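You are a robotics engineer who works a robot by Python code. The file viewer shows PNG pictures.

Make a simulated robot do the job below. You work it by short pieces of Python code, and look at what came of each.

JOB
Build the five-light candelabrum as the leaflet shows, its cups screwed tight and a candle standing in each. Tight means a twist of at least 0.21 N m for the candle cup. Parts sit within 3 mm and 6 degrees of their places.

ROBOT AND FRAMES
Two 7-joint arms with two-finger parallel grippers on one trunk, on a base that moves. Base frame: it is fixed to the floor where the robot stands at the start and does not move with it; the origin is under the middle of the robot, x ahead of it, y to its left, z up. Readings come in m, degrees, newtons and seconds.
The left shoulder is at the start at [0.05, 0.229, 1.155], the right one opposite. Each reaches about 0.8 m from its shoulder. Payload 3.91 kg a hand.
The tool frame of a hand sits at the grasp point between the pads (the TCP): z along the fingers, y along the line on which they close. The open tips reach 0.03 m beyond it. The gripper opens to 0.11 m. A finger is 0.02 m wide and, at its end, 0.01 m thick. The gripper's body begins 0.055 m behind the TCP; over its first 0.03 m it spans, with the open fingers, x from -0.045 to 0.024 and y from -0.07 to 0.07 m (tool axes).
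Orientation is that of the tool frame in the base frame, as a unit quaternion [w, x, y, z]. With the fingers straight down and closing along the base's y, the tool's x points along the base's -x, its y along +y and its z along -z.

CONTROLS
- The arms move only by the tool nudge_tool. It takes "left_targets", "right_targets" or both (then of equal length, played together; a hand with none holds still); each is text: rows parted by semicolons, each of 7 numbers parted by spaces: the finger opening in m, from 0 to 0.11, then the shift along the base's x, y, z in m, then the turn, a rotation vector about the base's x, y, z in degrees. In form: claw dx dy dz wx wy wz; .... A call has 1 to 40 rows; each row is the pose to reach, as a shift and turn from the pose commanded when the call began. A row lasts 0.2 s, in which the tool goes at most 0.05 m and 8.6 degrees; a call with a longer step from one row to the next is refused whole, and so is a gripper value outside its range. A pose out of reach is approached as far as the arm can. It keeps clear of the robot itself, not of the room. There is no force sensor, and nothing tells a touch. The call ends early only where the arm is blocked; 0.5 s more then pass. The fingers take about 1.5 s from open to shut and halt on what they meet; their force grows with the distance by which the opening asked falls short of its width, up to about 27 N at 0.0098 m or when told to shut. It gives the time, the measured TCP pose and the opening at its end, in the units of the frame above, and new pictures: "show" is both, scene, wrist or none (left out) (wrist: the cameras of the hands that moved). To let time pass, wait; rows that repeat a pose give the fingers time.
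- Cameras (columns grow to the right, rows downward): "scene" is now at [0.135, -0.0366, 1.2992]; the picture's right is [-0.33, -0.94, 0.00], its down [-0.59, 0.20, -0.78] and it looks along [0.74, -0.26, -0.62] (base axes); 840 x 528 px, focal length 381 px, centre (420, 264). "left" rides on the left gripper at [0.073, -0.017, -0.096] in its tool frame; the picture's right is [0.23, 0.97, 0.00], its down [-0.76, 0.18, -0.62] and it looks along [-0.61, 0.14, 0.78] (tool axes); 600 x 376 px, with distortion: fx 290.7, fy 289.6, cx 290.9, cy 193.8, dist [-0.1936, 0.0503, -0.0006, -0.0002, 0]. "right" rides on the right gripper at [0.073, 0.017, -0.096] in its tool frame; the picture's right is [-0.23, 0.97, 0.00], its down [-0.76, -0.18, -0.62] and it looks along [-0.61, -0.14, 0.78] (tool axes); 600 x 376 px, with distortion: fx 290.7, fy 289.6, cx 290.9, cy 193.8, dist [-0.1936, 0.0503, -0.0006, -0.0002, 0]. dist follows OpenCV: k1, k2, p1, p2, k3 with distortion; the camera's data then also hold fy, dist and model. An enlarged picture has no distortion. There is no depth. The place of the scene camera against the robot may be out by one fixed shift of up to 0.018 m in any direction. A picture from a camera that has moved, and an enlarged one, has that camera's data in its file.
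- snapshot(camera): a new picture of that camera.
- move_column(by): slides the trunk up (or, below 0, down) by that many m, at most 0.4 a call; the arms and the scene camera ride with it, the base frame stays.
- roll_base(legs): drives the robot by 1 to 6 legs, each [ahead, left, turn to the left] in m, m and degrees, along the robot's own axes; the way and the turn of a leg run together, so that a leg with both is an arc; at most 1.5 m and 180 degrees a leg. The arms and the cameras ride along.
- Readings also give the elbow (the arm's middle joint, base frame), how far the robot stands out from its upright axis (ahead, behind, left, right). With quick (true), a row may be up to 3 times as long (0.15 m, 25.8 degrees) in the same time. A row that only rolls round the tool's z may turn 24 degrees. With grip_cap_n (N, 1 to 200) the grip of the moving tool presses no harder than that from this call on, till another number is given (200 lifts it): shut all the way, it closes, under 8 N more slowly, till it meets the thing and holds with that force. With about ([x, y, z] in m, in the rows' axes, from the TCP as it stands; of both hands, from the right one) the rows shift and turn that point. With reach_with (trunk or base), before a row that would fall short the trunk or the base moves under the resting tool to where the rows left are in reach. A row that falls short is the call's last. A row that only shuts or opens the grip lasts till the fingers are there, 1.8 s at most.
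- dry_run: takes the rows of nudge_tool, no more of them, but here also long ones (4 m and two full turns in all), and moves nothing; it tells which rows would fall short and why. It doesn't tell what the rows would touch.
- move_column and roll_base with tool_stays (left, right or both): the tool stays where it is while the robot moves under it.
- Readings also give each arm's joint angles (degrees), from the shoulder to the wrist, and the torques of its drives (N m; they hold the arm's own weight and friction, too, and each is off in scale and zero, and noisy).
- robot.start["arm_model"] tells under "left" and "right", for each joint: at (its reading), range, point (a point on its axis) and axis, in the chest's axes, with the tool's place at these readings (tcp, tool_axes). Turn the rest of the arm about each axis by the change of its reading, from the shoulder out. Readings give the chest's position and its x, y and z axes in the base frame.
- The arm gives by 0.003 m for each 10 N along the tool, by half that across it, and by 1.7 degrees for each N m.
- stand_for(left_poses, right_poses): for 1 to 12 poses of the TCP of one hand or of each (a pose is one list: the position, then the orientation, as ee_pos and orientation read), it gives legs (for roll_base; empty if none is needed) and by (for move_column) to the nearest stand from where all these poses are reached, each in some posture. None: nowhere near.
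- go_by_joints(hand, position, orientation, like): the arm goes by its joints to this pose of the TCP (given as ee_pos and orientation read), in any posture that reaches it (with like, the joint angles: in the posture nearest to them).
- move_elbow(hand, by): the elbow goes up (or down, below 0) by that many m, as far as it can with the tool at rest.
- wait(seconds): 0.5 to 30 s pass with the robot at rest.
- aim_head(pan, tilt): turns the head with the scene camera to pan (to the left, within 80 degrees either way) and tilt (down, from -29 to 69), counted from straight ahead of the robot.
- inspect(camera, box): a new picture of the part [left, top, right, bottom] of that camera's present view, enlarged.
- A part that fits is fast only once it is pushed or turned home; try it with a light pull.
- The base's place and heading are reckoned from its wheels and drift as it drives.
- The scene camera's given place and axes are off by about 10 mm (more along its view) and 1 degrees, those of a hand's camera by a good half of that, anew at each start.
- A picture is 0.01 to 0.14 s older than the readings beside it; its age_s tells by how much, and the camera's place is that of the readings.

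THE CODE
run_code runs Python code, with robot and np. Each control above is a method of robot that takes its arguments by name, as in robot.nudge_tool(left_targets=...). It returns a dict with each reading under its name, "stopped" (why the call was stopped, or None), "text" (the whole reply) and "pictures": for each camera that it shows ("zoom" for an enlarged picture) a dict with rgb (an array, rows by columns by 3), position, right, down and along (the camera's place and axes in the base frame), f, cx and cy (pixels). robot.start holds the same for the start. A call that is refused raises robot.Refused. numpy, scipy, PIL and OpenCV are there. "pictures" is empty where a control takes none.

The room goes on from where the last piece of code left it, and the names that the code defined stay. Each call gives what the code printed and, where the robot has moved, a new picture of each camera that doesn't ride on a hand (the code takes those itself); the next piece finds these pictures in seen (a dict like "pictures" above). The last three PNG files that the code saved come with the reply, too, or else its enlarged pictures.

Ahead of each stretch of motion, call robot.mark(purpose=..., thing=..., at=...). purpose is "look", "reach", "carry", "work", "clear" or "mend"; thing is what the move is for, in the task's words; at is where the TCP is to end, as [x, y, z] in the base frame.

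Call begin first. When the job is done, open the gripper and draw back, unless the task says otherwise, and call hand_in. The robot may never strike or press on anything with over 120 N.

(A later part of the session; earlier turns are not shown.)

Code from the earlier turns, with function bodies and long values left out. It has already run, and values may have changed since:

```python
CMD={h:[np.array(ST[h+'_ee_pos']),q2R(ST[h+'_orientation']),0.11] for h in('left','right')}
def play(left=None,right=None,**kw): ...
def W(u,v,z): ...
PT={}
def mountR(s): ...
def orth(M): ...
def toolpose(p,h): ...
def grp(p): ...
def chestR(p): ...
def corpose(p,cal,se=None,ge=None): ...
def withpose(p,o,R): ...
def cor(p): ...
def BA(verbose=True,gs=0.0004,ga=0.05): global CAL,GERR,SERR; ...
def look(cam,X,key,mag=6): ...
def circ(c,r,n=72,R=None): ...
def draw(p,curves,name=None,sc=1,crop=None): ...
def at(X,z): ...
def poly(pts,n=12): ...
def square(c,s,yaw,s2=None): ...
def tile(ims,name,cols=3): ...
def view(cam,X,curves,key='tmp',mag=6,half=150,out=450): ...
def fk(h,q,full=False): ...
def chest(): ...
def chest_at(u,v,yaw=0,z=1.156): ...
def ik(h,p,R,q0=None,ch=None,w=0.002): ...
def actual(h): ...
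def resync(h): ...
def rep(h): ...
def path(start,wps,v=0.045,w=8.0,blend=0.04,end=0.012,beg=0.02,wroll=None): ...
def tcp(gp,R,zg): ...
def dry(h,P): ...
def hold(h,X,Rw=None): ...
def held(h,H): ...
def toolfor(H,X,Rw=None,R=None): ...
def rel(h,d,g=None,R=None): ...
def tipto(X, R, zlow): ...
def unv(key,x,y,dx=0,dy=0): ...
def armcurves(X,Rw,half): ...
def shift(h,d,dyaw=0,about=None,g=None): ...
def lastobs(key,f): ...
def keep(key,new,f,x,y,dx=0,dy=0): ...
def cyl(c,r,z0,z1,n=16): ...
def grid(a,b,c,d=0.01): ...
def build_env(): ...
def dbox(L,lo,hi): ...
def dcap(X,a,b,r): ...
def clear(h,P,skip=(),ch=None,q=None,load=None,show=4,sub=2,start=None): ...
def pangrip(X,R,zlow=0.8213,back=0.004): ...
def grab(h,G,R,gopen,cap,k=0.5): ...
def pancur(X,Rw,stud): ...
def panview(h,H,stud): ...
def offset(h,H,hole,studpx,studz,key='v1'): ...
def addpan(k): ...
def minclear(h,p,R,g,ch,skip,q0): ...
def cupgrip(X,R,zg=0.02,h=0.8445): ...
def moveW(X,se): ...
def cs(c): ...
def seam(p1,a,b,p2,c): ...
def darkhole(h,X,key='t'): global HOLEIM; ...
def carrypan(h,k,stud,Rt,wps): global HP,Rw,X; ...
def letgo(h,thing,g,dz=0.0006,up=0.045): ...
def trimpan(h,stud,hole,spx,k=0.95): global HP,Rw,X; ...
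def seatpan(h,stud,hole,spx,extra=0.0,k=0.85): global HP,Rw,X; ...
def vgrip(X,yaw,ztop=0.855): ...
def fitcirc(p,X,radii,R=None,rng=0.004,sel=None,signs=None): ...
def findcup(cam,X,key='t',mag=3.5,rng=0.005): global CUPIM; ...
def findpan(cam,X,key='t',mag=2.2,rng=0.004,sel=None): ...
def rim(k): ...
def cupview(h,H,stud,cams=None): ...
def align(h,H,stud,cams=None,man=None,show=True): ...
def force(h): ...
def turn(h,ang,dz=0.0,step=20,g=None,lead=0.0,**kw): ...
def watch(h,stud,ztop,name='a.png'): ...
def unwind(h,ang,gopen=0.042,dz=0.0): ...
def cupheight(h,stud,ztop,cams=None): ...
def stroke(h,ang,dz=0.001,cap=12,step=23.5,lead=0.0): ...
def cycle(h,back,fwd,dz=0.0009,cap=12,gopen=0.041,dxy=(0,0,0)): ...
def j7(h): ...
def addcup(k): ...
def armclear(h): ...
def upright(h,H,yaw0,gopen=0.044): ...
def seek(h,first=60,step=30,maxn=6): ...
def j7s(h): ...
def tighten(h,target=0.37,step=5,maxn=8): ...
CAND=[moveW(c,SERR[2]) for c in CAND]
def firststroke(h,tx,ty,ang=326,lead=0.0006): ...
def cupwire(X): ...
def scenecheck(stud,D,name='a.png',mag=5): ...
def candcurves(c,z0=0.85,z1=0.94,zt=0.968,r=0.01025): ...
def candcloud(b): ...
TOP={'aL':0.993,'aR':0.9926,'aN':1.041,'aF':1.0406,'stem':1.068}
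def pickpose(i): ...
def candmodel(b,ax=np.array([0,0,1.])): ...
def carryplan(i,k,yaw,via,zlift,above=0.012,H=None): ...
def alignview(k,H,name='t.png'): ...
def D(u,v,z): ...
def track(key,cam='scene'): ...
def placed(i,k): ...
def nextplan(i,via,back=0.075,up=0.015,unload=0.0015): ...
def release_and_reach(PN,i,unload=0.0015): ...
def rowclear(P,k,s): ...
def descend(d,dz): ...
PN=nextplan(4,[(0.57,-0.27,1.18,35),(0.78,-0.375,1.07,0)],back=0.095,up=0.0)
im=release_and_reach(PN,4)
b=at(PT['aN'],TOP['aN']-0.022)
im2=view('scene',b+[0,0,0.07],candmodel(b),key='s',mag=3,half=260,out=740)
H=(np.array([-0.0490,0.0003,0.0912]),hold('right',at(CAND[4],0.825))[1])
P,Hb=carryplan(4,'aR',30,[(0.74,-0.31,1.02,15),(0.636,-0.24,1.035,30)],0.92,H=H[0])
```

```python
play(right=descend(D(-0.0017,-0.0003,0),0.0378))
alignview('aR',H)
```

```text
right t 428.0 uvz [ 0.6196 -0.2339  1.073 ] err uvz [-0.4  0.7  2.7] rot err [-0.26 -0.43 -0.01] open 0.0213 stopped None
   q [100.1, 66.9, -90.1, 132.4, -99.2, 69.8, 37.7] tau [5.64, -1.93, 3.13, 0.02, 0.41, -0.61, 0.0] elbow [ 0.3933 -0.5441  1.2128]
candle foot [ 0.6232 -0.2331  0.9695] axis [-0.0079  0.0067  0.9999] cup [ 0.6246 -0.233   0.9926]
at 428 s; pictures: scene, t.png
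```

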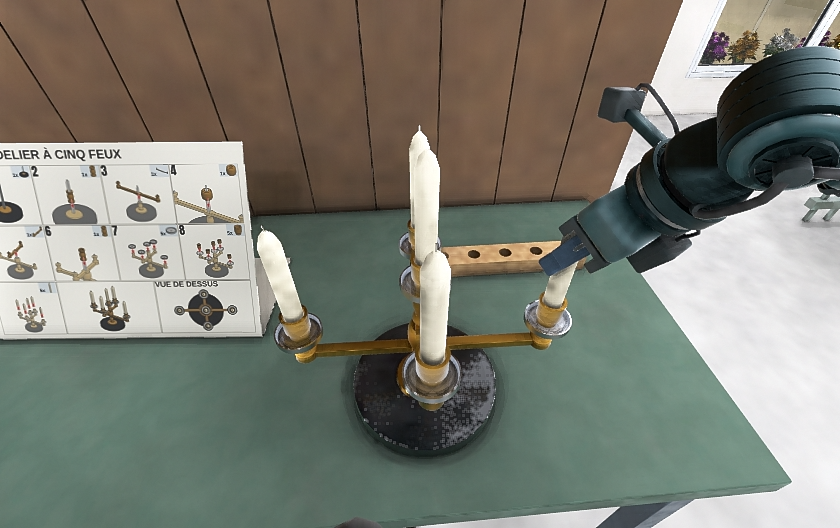

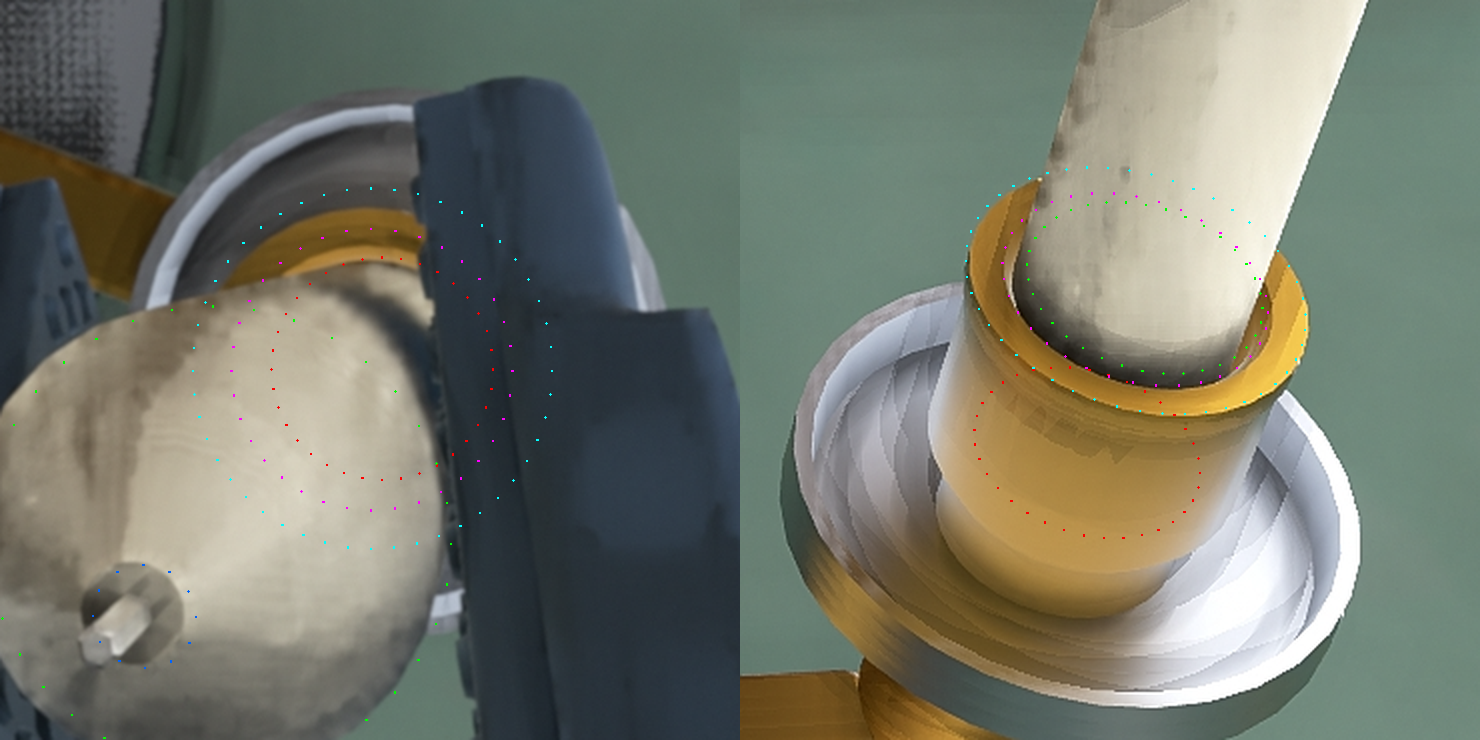

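```python
placed(4,'aR')
un=0.002
p0=CMD['right'][0]+[0,0,un];R=CMD['right'][1];s=(p0,R,0.042)
PE=path(s,[(p0-R.apply([0,0,0.095]),R,0.042),(W(0.55,-0.40,1.16),R,0.06)],blend=0.035)
clear('right',PE,start=s,show=4);t=dry('right',PE);print(t)
assert 'every row' in t
robot.mark(purpose='clear',thing='candle',at=list(map(float,PE[-1][0])))
play(right=[rel('right',[0,0,un]),rel('right',[0,0,un],0.042)])
play(right=PE)
ims=[]
for k in ('aL','aF','stem','aN','aR'):
    b=at(PT[k],TOP[k]-0.022);C=at(PT[k],TOP[k])
    ims.append(view('scene',b+[0,0,0.06],candmodel(b)[2:]+[circ(C,.016,36)],key='s',mag=3,half=260,out=520))
ims.append(view('scene',W(0.63,-0.083,0.93),[],key='s',mag=2,half=260,out=520))
tile(ims,'t.png',3)
```

```text
clear: [(('c_aR', 'finger'), 9, 0), (('c_aR', 'body'), 26, 0)] q end [112.  96. -80. 127. -74.  86.   4.]
every row is in reach
right t 428.7 uvz [ 0.6215 -0.233   1.0732] err uvz [1.5 1.6 0.9] rot err [-0.09  0.05  0.06] open 0.0424 stopped None
   q [100.0, 66.6, -90.1, 132.0, -98.7, 69.8, 37.4] tau [7.68, -1.33, 5.04, -0.79, -0.22, -0.57, -0.04] elbow [ 0.3912 -0.5441  1.2122]
right t 430.9 uvz [ 0.5497 -0.3999  1.1598] err uvz [-0.3  0.1 -0.2] rot err [ 0.06 -0.04  0.17] open 0.0595 stopped None
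   q [108.2, 97.2, -75.8, 126.4, -72.7, 86.8, 2.2] tau [3.29, -4.0, 4.25, -0.97, -0.12, -0.62, 0.05] elbow [ 0.2361 -0.5788  1.1866]
at 431 s; pictures: scene, t.png
```

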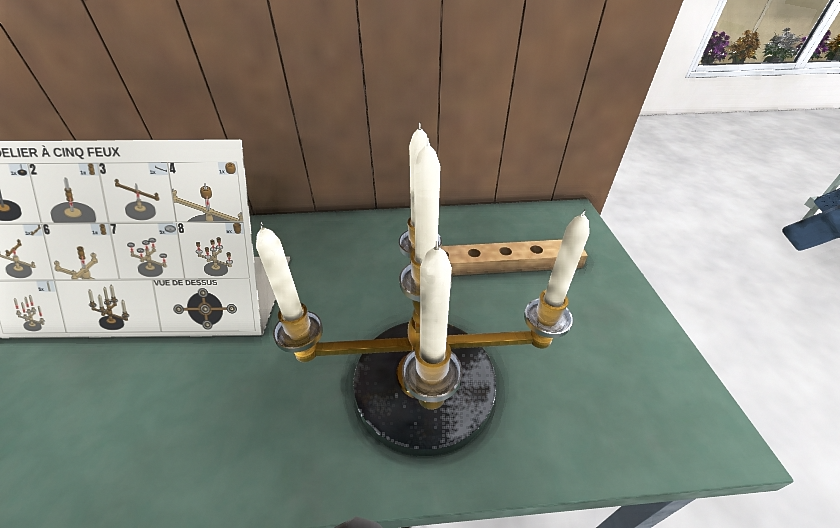

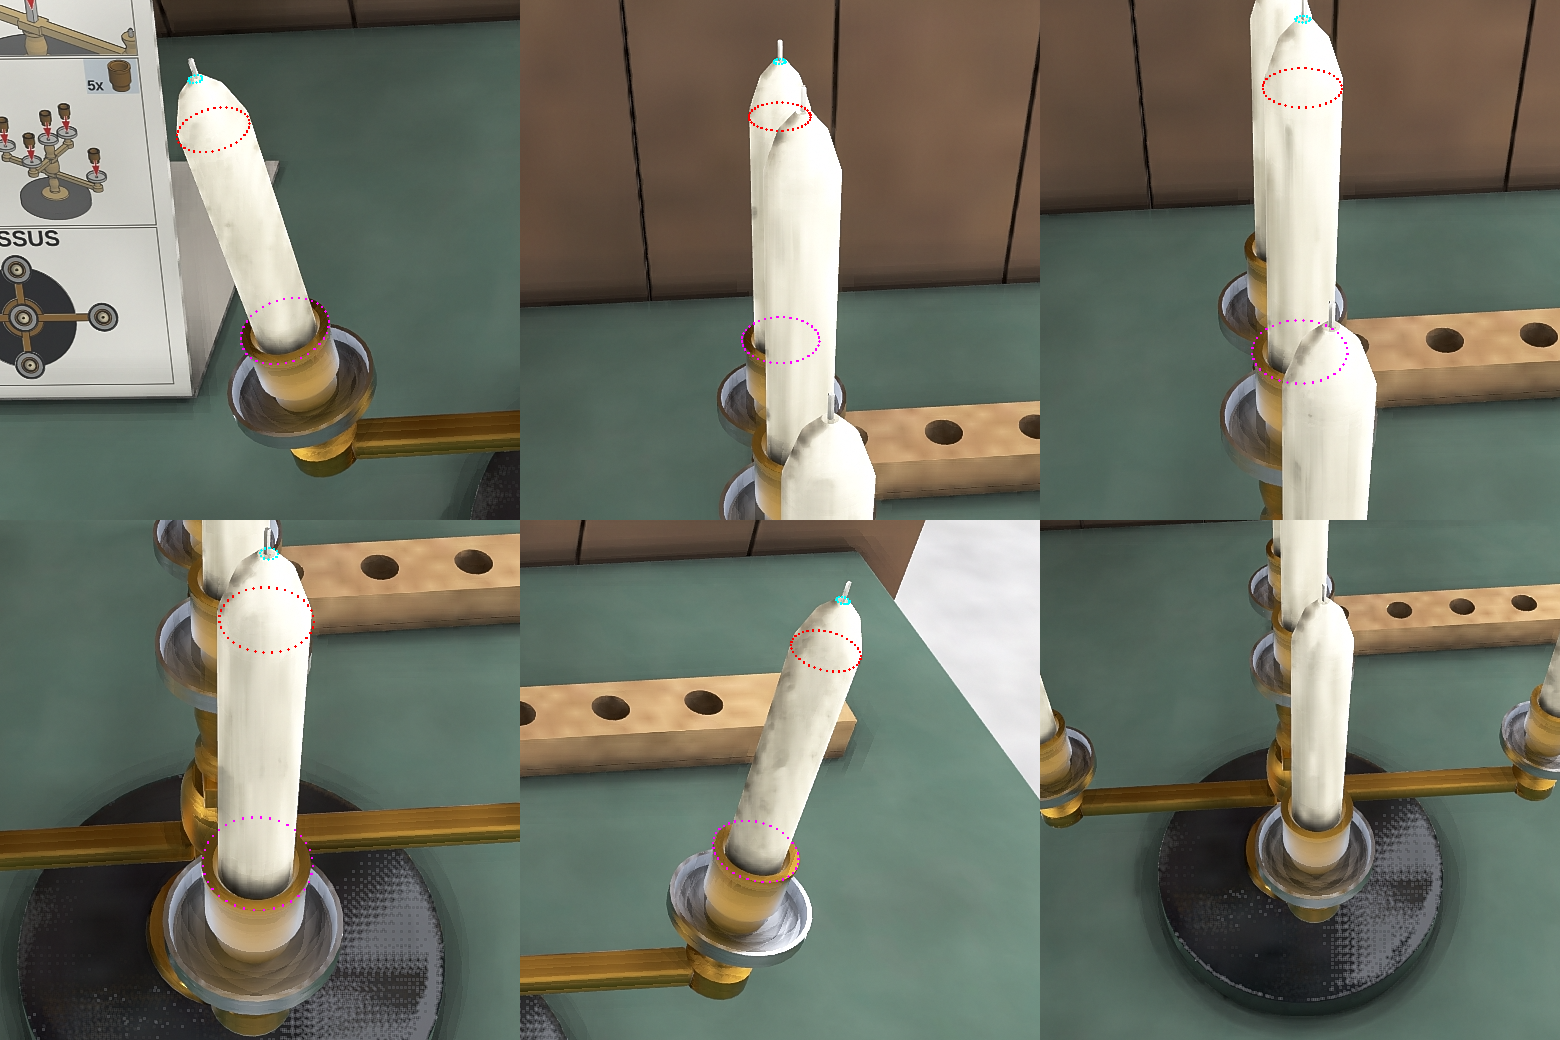

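Request:
hand_in()

```text
Handed in.
```

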